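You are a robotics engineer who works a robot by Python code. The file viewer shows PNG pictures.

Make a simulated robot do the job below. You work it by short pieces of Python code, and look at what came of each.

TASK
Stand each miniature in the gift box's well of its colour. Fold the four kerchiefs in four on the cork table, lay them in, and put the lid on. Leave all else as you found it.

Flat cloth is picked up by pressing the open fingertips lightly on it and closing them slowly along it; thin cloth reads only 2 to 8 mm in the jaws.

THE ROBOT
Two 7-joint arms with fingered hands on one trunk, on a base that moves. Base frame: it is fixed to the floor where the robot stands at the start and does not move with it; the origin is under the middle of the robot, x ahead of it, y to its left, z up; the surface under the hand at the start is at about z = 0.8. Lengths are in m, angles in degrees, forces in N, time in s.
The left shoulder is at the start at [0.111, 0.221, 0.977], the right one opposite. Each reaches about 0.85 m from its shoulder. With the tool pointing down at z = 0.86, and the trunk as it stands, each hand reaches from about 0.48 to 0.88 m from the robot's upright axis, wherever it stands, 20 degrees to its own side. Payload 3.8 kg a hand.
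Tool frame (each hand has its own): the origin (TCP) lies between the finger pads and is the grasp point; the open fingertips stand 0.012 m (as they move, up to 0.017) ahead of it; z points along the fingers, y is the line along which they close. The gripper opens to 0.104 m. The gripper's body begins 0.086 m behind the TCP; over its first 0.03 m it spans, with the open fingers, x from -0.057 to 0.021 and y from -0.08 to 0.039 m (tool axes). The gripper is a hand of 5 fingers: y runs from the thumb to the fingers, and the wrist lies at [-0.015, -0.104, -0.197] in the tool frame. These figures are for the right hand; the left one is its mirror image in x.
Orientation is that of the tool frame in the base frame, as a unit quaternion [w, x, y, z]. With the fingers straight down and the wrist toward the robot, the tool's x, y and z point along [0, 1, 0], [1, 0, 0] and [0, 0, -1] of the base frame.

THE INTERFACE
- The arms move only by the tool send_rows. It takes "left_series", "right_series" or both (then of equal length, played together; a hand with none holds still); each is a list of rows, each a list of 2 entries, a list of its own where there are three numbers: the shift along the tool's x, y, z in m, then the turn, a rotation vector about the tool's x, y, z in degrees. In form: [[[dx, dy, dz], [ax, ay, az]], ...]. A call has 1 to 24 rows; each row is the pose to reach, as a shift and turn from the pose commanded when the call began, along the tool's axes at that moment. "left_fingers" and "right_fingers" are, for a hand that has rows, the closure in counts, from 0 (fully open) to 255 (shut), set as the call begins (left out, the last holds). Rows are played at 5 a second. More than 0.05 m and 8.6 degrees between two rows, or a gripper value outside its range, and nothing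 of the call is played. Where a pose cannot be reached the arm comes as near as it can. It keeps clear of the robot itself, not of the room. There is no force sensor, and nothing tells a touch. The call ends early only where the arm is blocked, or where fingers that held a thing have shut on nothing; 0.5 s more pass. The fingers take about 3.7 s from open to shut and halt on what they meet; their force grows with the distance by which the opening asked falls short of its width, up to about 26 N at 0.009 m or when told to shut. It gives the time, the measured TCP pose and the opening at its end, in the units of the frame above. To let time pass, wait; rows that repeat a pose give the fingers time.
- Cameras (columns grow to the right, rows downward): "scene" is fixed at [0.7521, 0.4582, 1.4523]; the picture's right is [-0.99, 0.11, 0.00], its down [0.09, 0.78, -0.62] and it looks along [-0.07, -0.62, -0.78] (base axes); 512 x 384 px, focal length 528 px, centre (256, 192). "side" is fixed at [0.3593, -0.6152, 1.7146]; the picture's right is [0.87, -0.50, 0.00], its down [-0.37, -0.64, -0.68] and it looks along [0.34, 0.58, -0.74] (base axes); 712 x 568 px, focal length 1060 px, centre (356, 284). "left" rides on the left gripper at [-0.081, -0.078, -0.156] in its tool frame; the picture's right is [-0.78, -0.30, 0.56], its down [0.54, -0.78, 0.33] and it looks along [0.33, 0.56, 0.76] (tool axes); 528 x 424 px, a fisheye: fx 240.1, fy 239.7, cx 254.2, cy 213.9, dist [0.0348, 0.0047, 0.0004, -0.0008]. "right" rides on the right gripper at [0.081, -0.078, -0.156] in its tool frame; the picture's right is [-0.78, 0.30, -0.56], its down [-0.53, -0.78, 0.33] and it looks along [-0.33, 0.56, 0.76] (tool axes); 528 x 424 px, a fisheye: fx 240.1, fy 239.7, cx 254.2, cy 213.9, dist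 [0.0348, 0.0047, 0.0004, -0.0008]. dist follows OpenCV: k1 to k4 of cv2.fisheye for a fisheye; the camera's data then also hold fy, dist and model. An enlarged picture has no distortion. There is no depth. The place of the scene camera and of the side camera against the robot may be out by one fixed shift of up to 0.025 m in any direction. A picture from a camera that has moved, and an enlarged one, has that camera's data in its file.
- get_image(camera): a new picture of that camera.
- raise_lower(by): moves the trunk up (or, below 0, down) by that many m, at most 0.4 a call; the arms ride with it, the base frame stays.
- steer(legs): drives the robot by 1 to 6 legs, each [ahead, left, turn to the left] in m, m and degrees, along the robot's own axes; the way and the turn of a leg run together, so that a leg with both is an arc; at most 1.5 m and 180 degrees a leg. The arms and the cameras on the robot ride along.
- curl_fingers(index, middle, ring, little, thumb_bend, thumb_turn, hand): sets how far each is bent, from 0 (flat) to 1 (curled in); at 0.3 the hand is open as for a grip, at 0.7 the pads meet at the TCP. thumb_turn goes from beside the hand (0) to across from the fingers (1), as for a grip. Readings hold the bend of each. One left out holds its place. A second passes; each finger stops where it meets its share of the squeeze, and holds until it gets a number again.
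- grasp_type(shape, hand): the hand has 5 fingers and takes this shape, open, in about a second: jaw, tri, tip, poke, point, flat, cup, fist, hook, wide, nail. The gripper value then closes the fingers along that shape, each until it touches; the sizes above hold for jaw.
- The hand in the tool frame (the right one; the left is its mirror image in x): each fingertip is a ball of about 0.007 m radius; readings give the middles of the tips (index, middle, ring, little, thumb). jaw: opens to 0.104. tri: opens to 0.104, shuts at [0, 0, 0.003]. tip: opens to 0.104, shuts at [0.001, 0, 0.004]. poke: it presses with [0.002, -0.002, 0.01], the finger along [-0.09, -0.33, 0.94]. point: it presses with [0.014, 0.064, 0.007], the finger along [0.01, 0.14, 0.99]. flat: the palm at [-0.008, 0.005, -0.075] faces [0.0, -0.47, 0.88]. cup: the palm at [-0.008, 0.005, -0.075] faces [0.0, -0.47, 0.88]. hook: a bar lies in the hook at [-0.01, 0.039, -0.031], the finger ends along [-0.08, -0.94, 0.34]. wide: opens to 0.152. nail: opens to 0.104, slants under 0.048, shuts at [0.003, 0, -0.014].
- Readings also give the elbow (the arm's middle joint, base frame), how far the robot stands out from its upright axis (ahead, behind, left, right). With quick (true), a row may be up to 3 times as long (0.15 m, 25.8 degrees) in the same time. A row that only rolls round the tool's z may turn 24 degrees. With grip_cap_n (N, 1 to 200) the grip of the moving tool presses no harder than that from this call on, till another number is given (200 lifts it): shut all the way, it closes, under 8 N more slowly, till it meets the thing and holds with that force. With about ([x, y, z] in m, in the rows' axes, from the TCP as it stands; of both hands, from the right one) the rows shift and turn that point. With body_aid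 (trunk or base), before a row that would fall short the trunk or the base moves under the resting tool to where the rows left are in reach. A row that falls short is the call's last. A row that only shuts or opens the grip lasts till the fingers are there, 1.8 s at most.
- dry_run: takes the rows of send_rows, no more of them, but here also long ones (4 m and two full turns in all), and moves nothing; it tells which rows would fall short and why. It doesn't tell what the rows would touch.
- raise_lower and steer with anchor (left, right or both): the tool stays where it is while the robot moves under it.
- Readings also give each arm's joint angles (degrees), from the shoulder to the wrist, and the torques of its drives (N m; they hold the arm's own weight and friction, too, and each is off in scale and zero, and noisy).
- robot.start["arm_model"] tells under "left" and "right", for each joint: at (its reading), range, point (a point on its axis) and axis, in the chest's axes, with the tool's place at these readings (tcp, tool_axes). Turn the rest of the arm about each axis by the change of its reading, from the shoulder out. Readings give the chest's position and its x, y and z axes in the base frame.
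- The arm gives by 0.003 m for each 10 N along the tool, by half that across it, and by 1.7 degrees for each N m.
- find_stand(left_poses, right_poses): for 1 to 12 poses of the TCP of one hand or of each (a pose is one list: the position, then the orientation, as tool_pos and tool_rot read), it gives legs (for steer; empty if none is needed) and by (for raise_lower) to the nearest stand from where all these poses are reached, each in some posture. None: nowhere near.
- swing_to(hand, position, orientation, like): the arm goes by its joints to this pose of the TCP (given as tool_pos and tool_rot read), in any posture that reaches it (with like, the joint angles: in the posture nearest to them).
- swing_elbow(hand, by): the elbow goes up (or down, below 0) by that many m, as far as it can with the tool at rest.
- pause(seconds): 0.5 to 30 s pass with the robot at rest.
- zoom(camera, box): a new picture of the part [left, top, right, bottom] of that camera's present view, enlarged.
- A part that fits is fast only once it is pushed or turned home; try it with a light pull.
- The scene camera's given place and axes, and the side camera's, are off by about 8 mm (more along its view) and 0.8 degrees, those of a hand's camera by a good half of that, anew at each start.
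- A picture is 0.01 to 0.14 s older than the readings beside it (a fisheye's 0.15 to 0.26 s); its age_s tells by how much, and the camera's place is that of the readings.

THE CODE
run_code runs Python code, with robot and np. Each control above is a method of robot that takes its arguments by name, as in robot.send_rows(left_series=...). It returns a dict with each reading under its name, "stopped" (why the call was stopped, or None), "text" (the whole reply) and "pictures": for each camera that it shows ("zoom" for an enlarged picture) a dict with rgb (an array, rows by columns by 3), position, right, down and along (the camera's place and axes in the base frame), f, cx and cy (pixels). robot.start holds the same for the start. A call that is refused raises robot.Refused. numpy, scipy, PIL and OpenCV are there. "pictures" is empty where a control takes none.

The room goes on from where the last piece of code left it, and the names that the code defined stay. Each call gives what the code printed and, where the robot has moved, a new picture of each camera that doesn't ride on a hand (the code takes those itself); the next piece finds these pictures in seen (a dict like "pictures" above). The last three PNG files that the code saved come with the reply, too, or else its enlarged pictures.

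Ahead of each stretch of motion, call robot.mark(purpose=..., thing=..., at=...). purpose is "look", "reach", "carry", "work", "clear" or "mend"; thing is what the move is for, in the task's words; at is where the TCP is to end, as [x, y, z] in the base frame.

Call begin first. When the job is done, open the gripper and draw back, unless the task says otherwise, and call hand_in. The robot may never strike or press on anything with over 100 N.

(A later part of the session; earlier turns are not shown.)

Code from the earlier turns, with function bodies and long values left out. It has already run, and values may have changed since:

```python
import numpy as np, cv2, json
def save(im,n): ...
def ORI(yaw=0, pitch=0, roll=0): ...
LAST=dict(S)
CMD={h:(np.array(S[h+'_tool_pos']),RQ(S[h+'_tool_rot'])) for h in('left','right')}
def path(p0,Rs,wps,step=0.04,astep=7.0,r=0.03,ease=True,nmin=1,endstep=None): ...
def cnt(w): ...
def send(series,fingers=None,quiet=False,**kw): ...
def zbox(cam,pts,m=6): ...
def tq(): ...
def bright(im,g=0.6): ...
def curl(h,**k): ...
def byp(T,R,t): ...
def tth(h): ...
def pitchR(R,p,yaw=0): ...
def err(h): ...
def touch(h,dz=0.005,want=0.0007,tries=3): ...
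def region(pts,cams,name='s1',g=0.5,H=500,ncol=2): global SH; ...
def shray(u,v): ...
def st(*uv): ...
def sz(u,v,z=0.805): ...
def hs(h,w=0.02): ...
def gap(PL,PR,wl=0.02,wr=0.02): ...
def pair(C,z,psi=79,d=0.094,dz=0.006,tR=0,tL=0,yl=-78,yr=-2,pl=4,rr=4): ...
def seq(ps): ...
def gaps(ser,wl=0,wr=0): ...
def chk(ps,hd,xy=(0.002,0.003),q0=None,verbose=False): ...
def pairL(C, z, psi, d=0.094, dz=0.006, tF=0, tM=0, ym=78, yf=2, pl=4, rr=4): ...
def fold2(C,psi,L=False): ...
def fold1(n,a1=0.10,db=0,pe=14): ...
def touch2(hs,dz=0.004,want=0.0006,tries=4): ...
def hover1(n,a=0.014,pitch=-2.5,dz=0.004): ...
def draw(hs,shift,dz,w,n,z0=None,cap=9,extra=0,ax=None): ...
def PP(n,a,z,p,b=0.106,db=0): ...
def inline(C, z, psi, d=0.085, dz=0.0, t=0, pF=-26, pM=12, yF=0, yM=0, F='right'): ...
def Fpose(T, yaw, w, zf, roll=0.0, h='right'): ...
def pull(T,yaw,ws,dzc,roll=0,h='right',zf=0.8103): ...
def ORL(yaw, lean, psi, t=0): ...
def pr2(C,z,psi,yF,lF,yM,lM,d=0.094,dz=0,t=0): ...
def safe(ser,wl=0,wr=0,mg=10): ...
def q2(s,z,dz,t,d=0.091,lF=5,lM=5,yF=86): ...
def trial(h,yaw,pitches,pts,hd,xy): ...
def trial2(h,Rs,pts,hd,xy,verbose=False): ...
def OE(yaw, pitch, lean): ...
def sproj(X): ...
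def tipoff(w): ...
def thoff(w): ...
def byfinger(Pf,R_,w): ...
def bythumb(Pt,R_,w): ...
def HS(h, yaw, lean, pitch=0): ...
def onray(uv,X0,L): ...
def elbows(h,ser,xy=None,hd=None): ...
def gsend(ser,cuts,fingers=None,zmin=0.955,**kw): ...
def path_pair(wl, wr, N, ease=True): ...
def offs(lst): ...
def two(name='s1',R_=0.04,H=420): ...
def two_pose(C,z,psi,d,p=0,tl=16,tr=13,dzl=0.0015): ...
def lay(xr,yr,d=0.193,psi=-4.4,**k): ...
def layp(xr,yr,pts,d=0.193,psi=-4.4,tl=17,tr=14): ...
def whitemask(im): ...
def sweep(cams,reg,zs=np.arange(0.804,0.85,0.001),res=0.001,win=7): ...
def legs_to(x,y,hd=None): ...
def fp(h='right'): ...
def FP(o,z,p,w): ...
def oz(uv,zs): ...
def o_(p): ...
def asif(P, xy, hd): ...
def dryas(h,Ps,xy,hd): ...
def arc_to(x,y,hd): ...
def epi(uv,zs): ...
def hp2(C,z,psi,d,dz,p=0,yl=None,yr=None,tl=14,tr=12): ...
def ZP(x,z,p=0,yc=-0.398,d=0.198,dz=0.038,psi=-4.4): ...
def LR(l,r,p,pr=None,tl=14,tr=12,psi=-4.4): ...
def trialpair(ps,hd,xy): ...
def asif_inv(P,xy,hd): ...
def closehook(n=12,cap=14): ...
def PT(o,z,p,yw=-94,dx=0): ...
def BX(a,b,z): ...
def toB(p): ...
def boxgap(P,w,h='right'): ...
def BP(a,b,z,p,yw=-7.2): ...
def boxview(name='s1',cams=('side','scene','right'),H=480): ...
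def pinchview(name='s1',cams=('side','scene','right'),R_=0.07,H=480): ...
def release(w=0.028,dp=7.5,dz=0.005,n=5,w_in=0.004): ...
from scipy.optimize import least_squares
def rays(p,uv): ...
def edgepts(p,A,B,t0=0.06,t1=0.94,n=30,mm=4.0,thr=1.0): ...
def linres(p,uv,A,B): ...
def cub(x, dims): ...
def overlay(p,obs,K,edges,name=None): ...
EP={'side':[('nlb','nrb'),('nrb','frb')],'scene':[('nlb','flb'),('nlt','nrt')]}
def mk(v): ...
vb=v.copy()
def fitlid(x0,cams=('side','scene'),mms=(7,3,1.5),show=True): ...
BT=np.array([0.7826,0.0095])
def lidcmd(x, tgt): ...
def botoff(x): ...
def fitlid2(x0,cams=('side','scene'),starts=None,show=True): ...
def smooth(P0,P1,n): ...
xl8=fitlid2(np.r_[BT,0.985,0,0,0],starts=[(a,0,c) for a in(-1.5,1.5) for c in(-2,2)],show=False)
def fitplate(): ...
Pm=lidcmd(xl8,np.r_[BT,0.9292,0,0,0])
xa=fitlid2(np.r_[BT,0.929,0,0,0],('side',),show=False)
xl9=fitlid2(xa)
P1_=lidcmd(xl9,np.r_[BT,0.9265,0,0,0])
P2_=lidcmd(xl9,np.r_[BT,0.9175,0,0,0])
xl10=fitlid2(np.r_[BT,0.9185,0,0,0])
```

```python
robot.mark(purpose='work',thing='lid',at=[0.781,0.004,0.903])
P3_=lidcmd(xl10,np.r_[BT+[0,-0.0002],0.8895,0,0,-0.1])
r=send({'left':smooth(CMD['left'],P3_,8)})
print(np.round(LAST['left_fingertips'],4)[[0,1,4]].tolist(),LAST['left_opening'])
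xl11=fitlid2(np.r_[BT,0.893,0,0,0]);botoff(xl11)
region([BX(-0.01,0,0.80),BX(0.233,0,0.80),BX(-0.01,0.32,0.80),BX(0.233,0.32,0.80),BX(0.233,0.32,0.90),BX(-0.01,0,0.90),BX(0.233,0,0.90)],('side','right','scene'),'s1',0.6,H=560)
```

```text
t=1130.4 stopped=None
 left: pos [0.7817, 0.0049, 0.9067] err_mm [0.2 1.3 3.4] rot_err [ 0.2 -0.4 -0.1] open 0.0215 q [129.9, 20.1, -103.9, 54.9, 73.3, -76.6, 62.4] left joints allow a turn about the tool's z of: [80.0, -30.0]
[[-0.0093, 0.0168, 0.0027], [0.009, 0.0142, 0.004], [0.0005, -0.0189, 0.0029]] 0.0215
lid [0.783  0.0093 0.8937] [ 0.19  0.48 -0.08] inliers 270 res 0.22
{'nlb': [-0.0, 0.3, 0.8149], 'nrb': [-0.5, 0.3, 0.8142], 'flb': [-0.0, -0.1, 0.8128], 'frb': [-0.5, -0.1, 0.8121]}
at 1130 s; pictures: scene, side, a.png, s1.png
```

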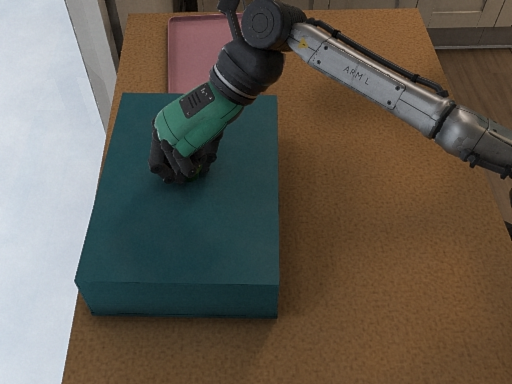

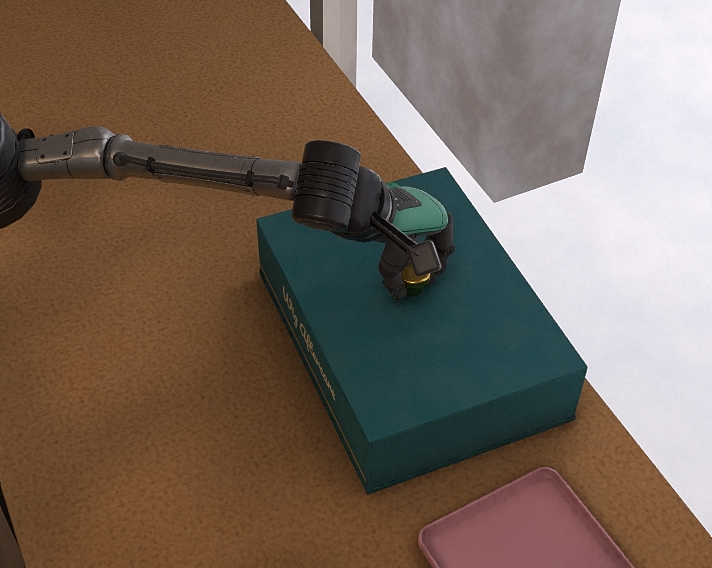

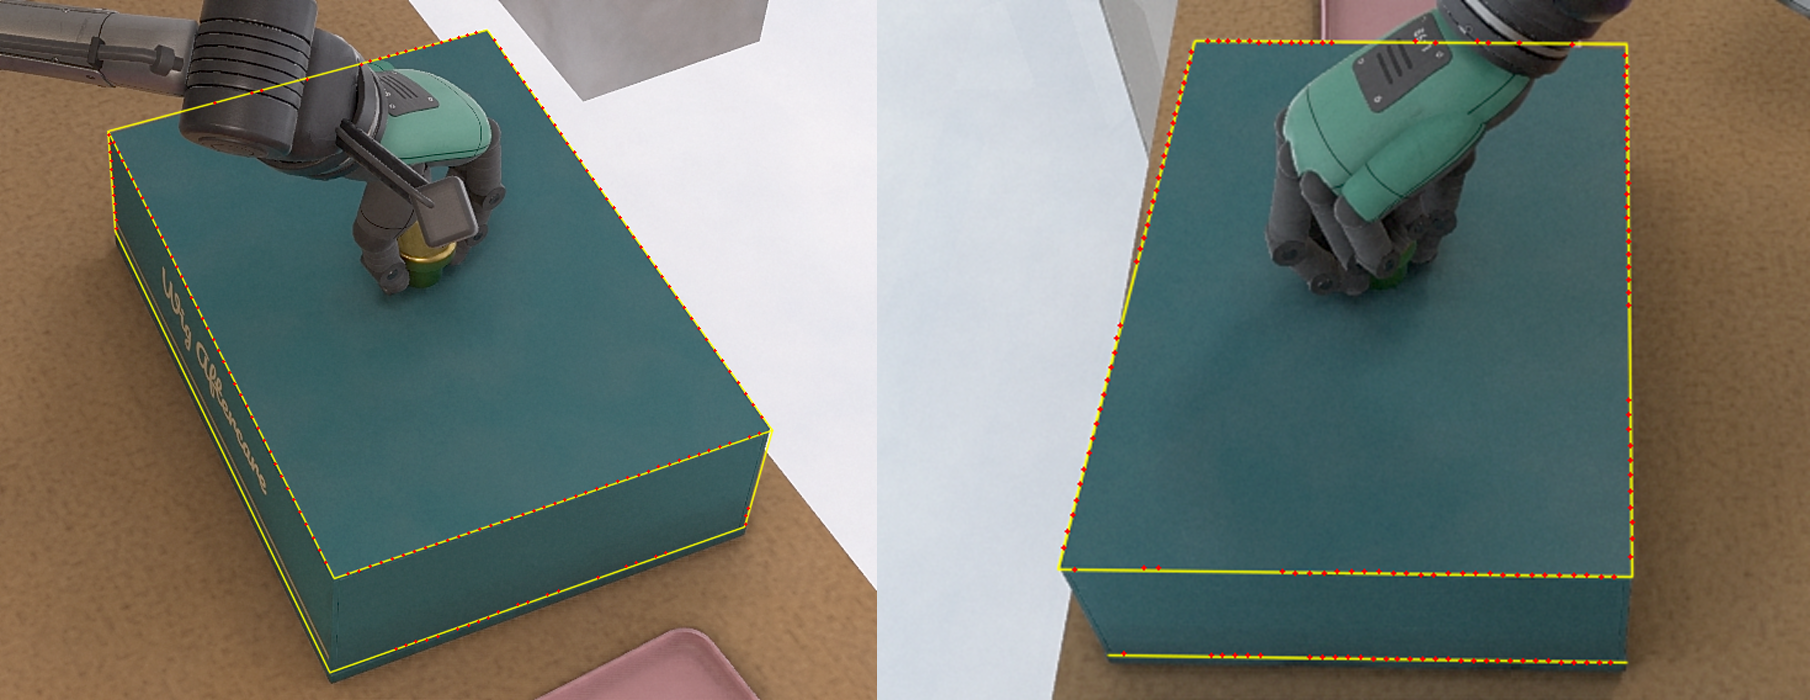

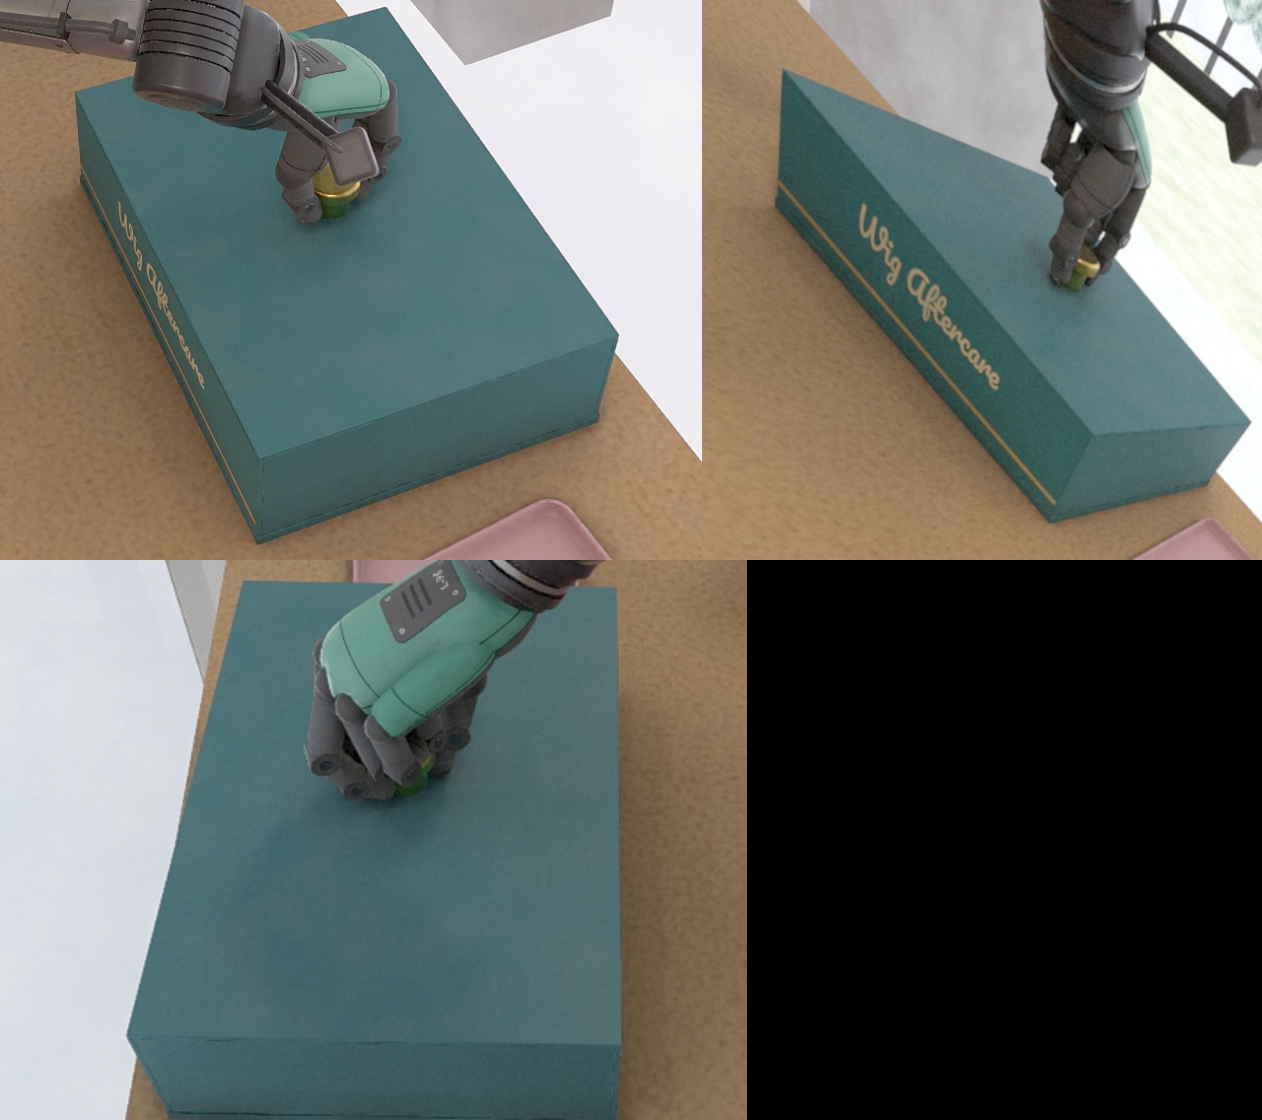

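```python
p,R_=CMD['left']
r=send({'left':[(p+[0,0,-0.002],R_),(p+[0,0,-0.004],R_)]})
robot.mark(purpose='clear',thing='lid',at=[0.55,0.2,1.0])
r=send({'left':[(p+[0,0,0.001],R_),(p+[0,0,0.0045],R_)]},quiet=True)
print(err('left').round(4))
r=send({'left':[(p+[0,0,0.0048],R_)]*2+[(p+[0,0,0.005],R_)]*4},{'left':cnt(0.062)})
print(np.round(LAST['left_fingertips'],4)[[0,1,4]].tolist(),LAST['left_opening'])
```

```text
t=1130.9 stopped=None
 left: pos [0.7814, 0.0048, 0.9064] err_mm [-0.1  1.2  7.1] rot_err [ 0.1 -0.5 -0.1] open 0.0218 q [129.7, 20.1, -103.8, 54.9, 73.1, -76.5, 62.4] left joints allow a turn about the tool's z of: [80.0, -30.0]
[-0.0005  0.0012  0.0004]
t=1134.4 stopped=None
 left: pos [0.7814, 0.0047, 0.9082] err_mm [-0.1  1.1 -0.1] rot_err [ 0.2 -0.1 -0.1] open 0.0612 q [129.9, 19.9, -103.5, 54.5, 73.2, -77.0, 61.9] left joints allow a turn about the tool's z of: [80.0, -30.0]
[[-0.0096, 0.0381, 0.0035], [0.0098, 0.038, 0.0037], [-0.001, -0.039, 0.0027]] 0.0612
at 1134 s; pictures: scene, side
```

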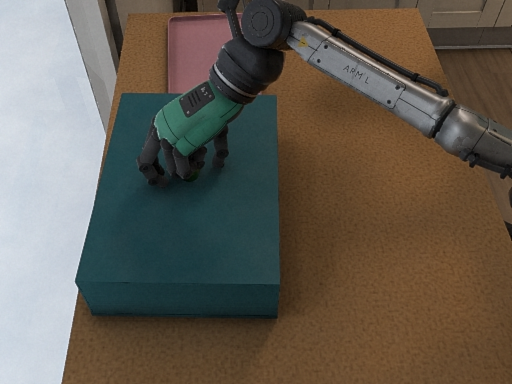

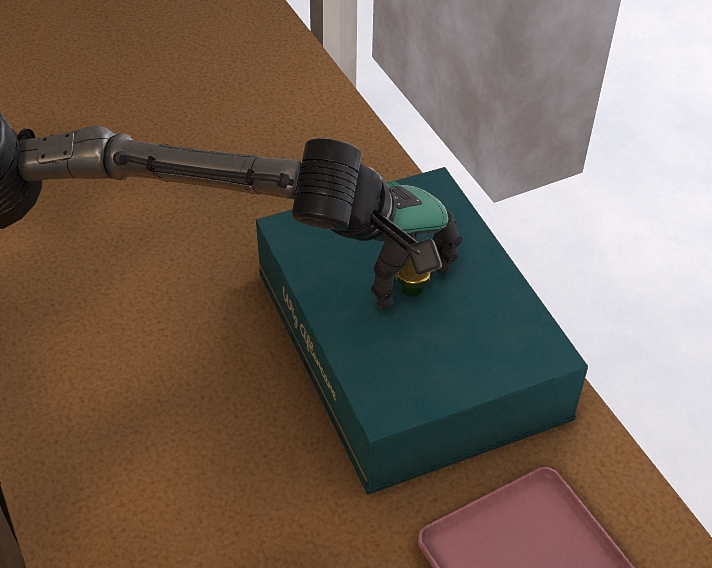

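```python
p,R_=CMD['left']
sZ=path(*CMD['left'],[(p+[0,0,0.06],R_),(np.array([0.55,0.18,1.0]),ORI(-10,4))],step=0.035)
print(safe({'left':sZ},0.104,0.104),elbows('left',sZ)[::3])
r=send({'left':sZ,'right':[CMD['right']]},{'left':0,'right':0})
xlf=fitlid2(np.r_[BT,0.893,0,0,0],show=False);botoff(xlf)
region([BX(-0.01,0,0.80),BX(0.233,0,0.80),BX(-0.01,0.32,0.80),BX(0.233,0.32,0.80),BX(0.233,0.32,0.90),BX(-0.01,0,0.90),BX(0.233,0,0.90)],('side','right','scene','left'),'s1',0.6,H=520)
ims=[robot.get_image(camera=c)['pictures'][c]['rgb'] for c in('left','right')]
save(bright(np.hstack(ims),0.7),'a')
```

```text
gap 273 ['every row is in reach']
True [(np.float64(1.07), -77, 0), (np.float64(1.094), -81, 0), (np.float64(1.082), -83, 0), (np.float64(1.049), -86, 0)]
t=1137.9 stopped=None
 left: pos [0.5496, 0.1815, 0.9996] err_mm [-0.4  1.5 -0.4] rot_err [0.1 0.2 0.3] open 0.103 q [149.5, 79.4, -91.6, 120.2, 86.2, -88.3, 43.1]
 right: pos [0.4307, -0.3425, 0.9806] err_mm [-0.4  0.2  0.9] rot_err [-0.1  0.1  0.1] open 0.1022 q [151.7, 83.7, -99.0, 124.9, 98.1, -65.9, 18.1] left joints allow a turn about the tool's z of: [130.0, -80.0] right joints allow a turn about the tool's z of: [160.0, -180.0]
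lid [0.7832 0.0086 0.8927] [0.48 0.04 0.22] inliers 318 res 0.17
{'nlb': [-0.0, -0.7, 0.814], 'nrb': [1.2, -0.6, 0.8114], 'flb': [-0.0, 0.2, 0.8136], 'frb': [1.2, 0.3, 0.811]}
at 1138 s; pictures: scene, side, s1.png, a.png
```

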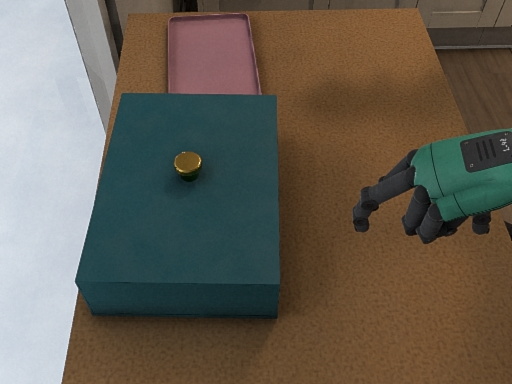

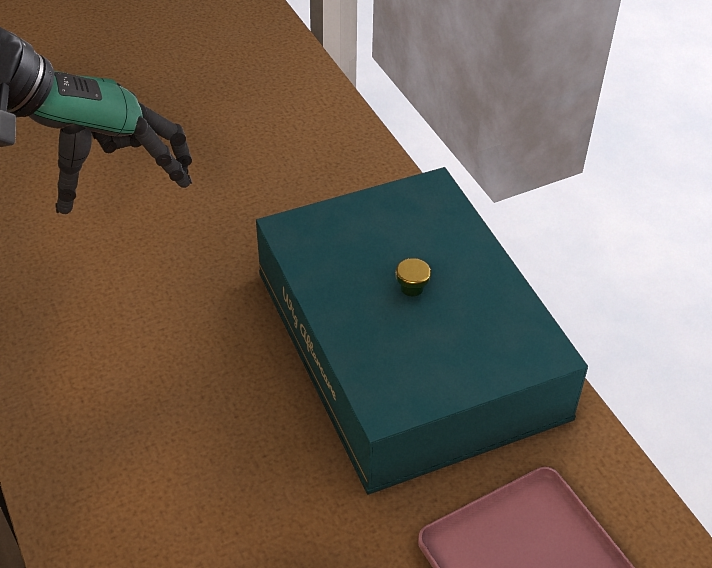

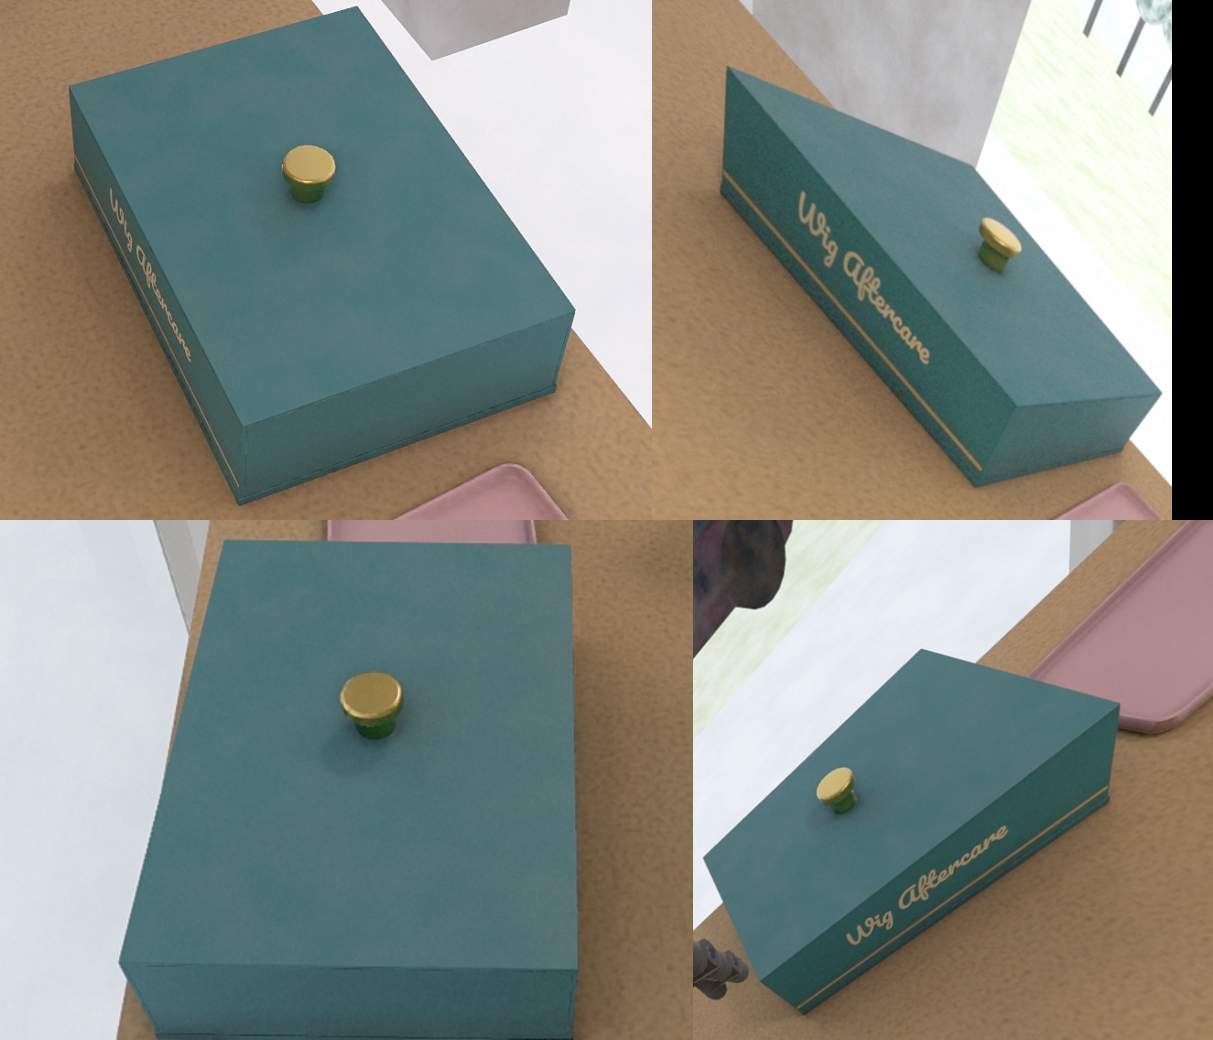

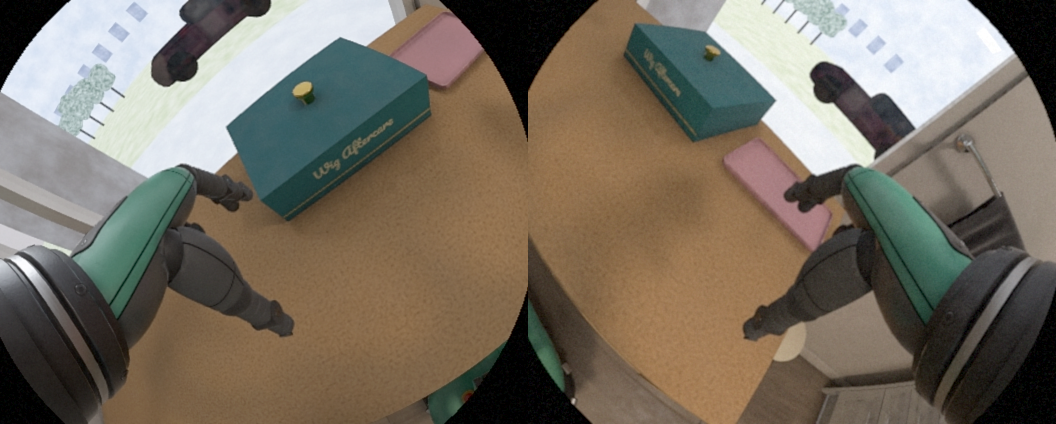

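Request:
hand_in()

```text
Handed in.
```

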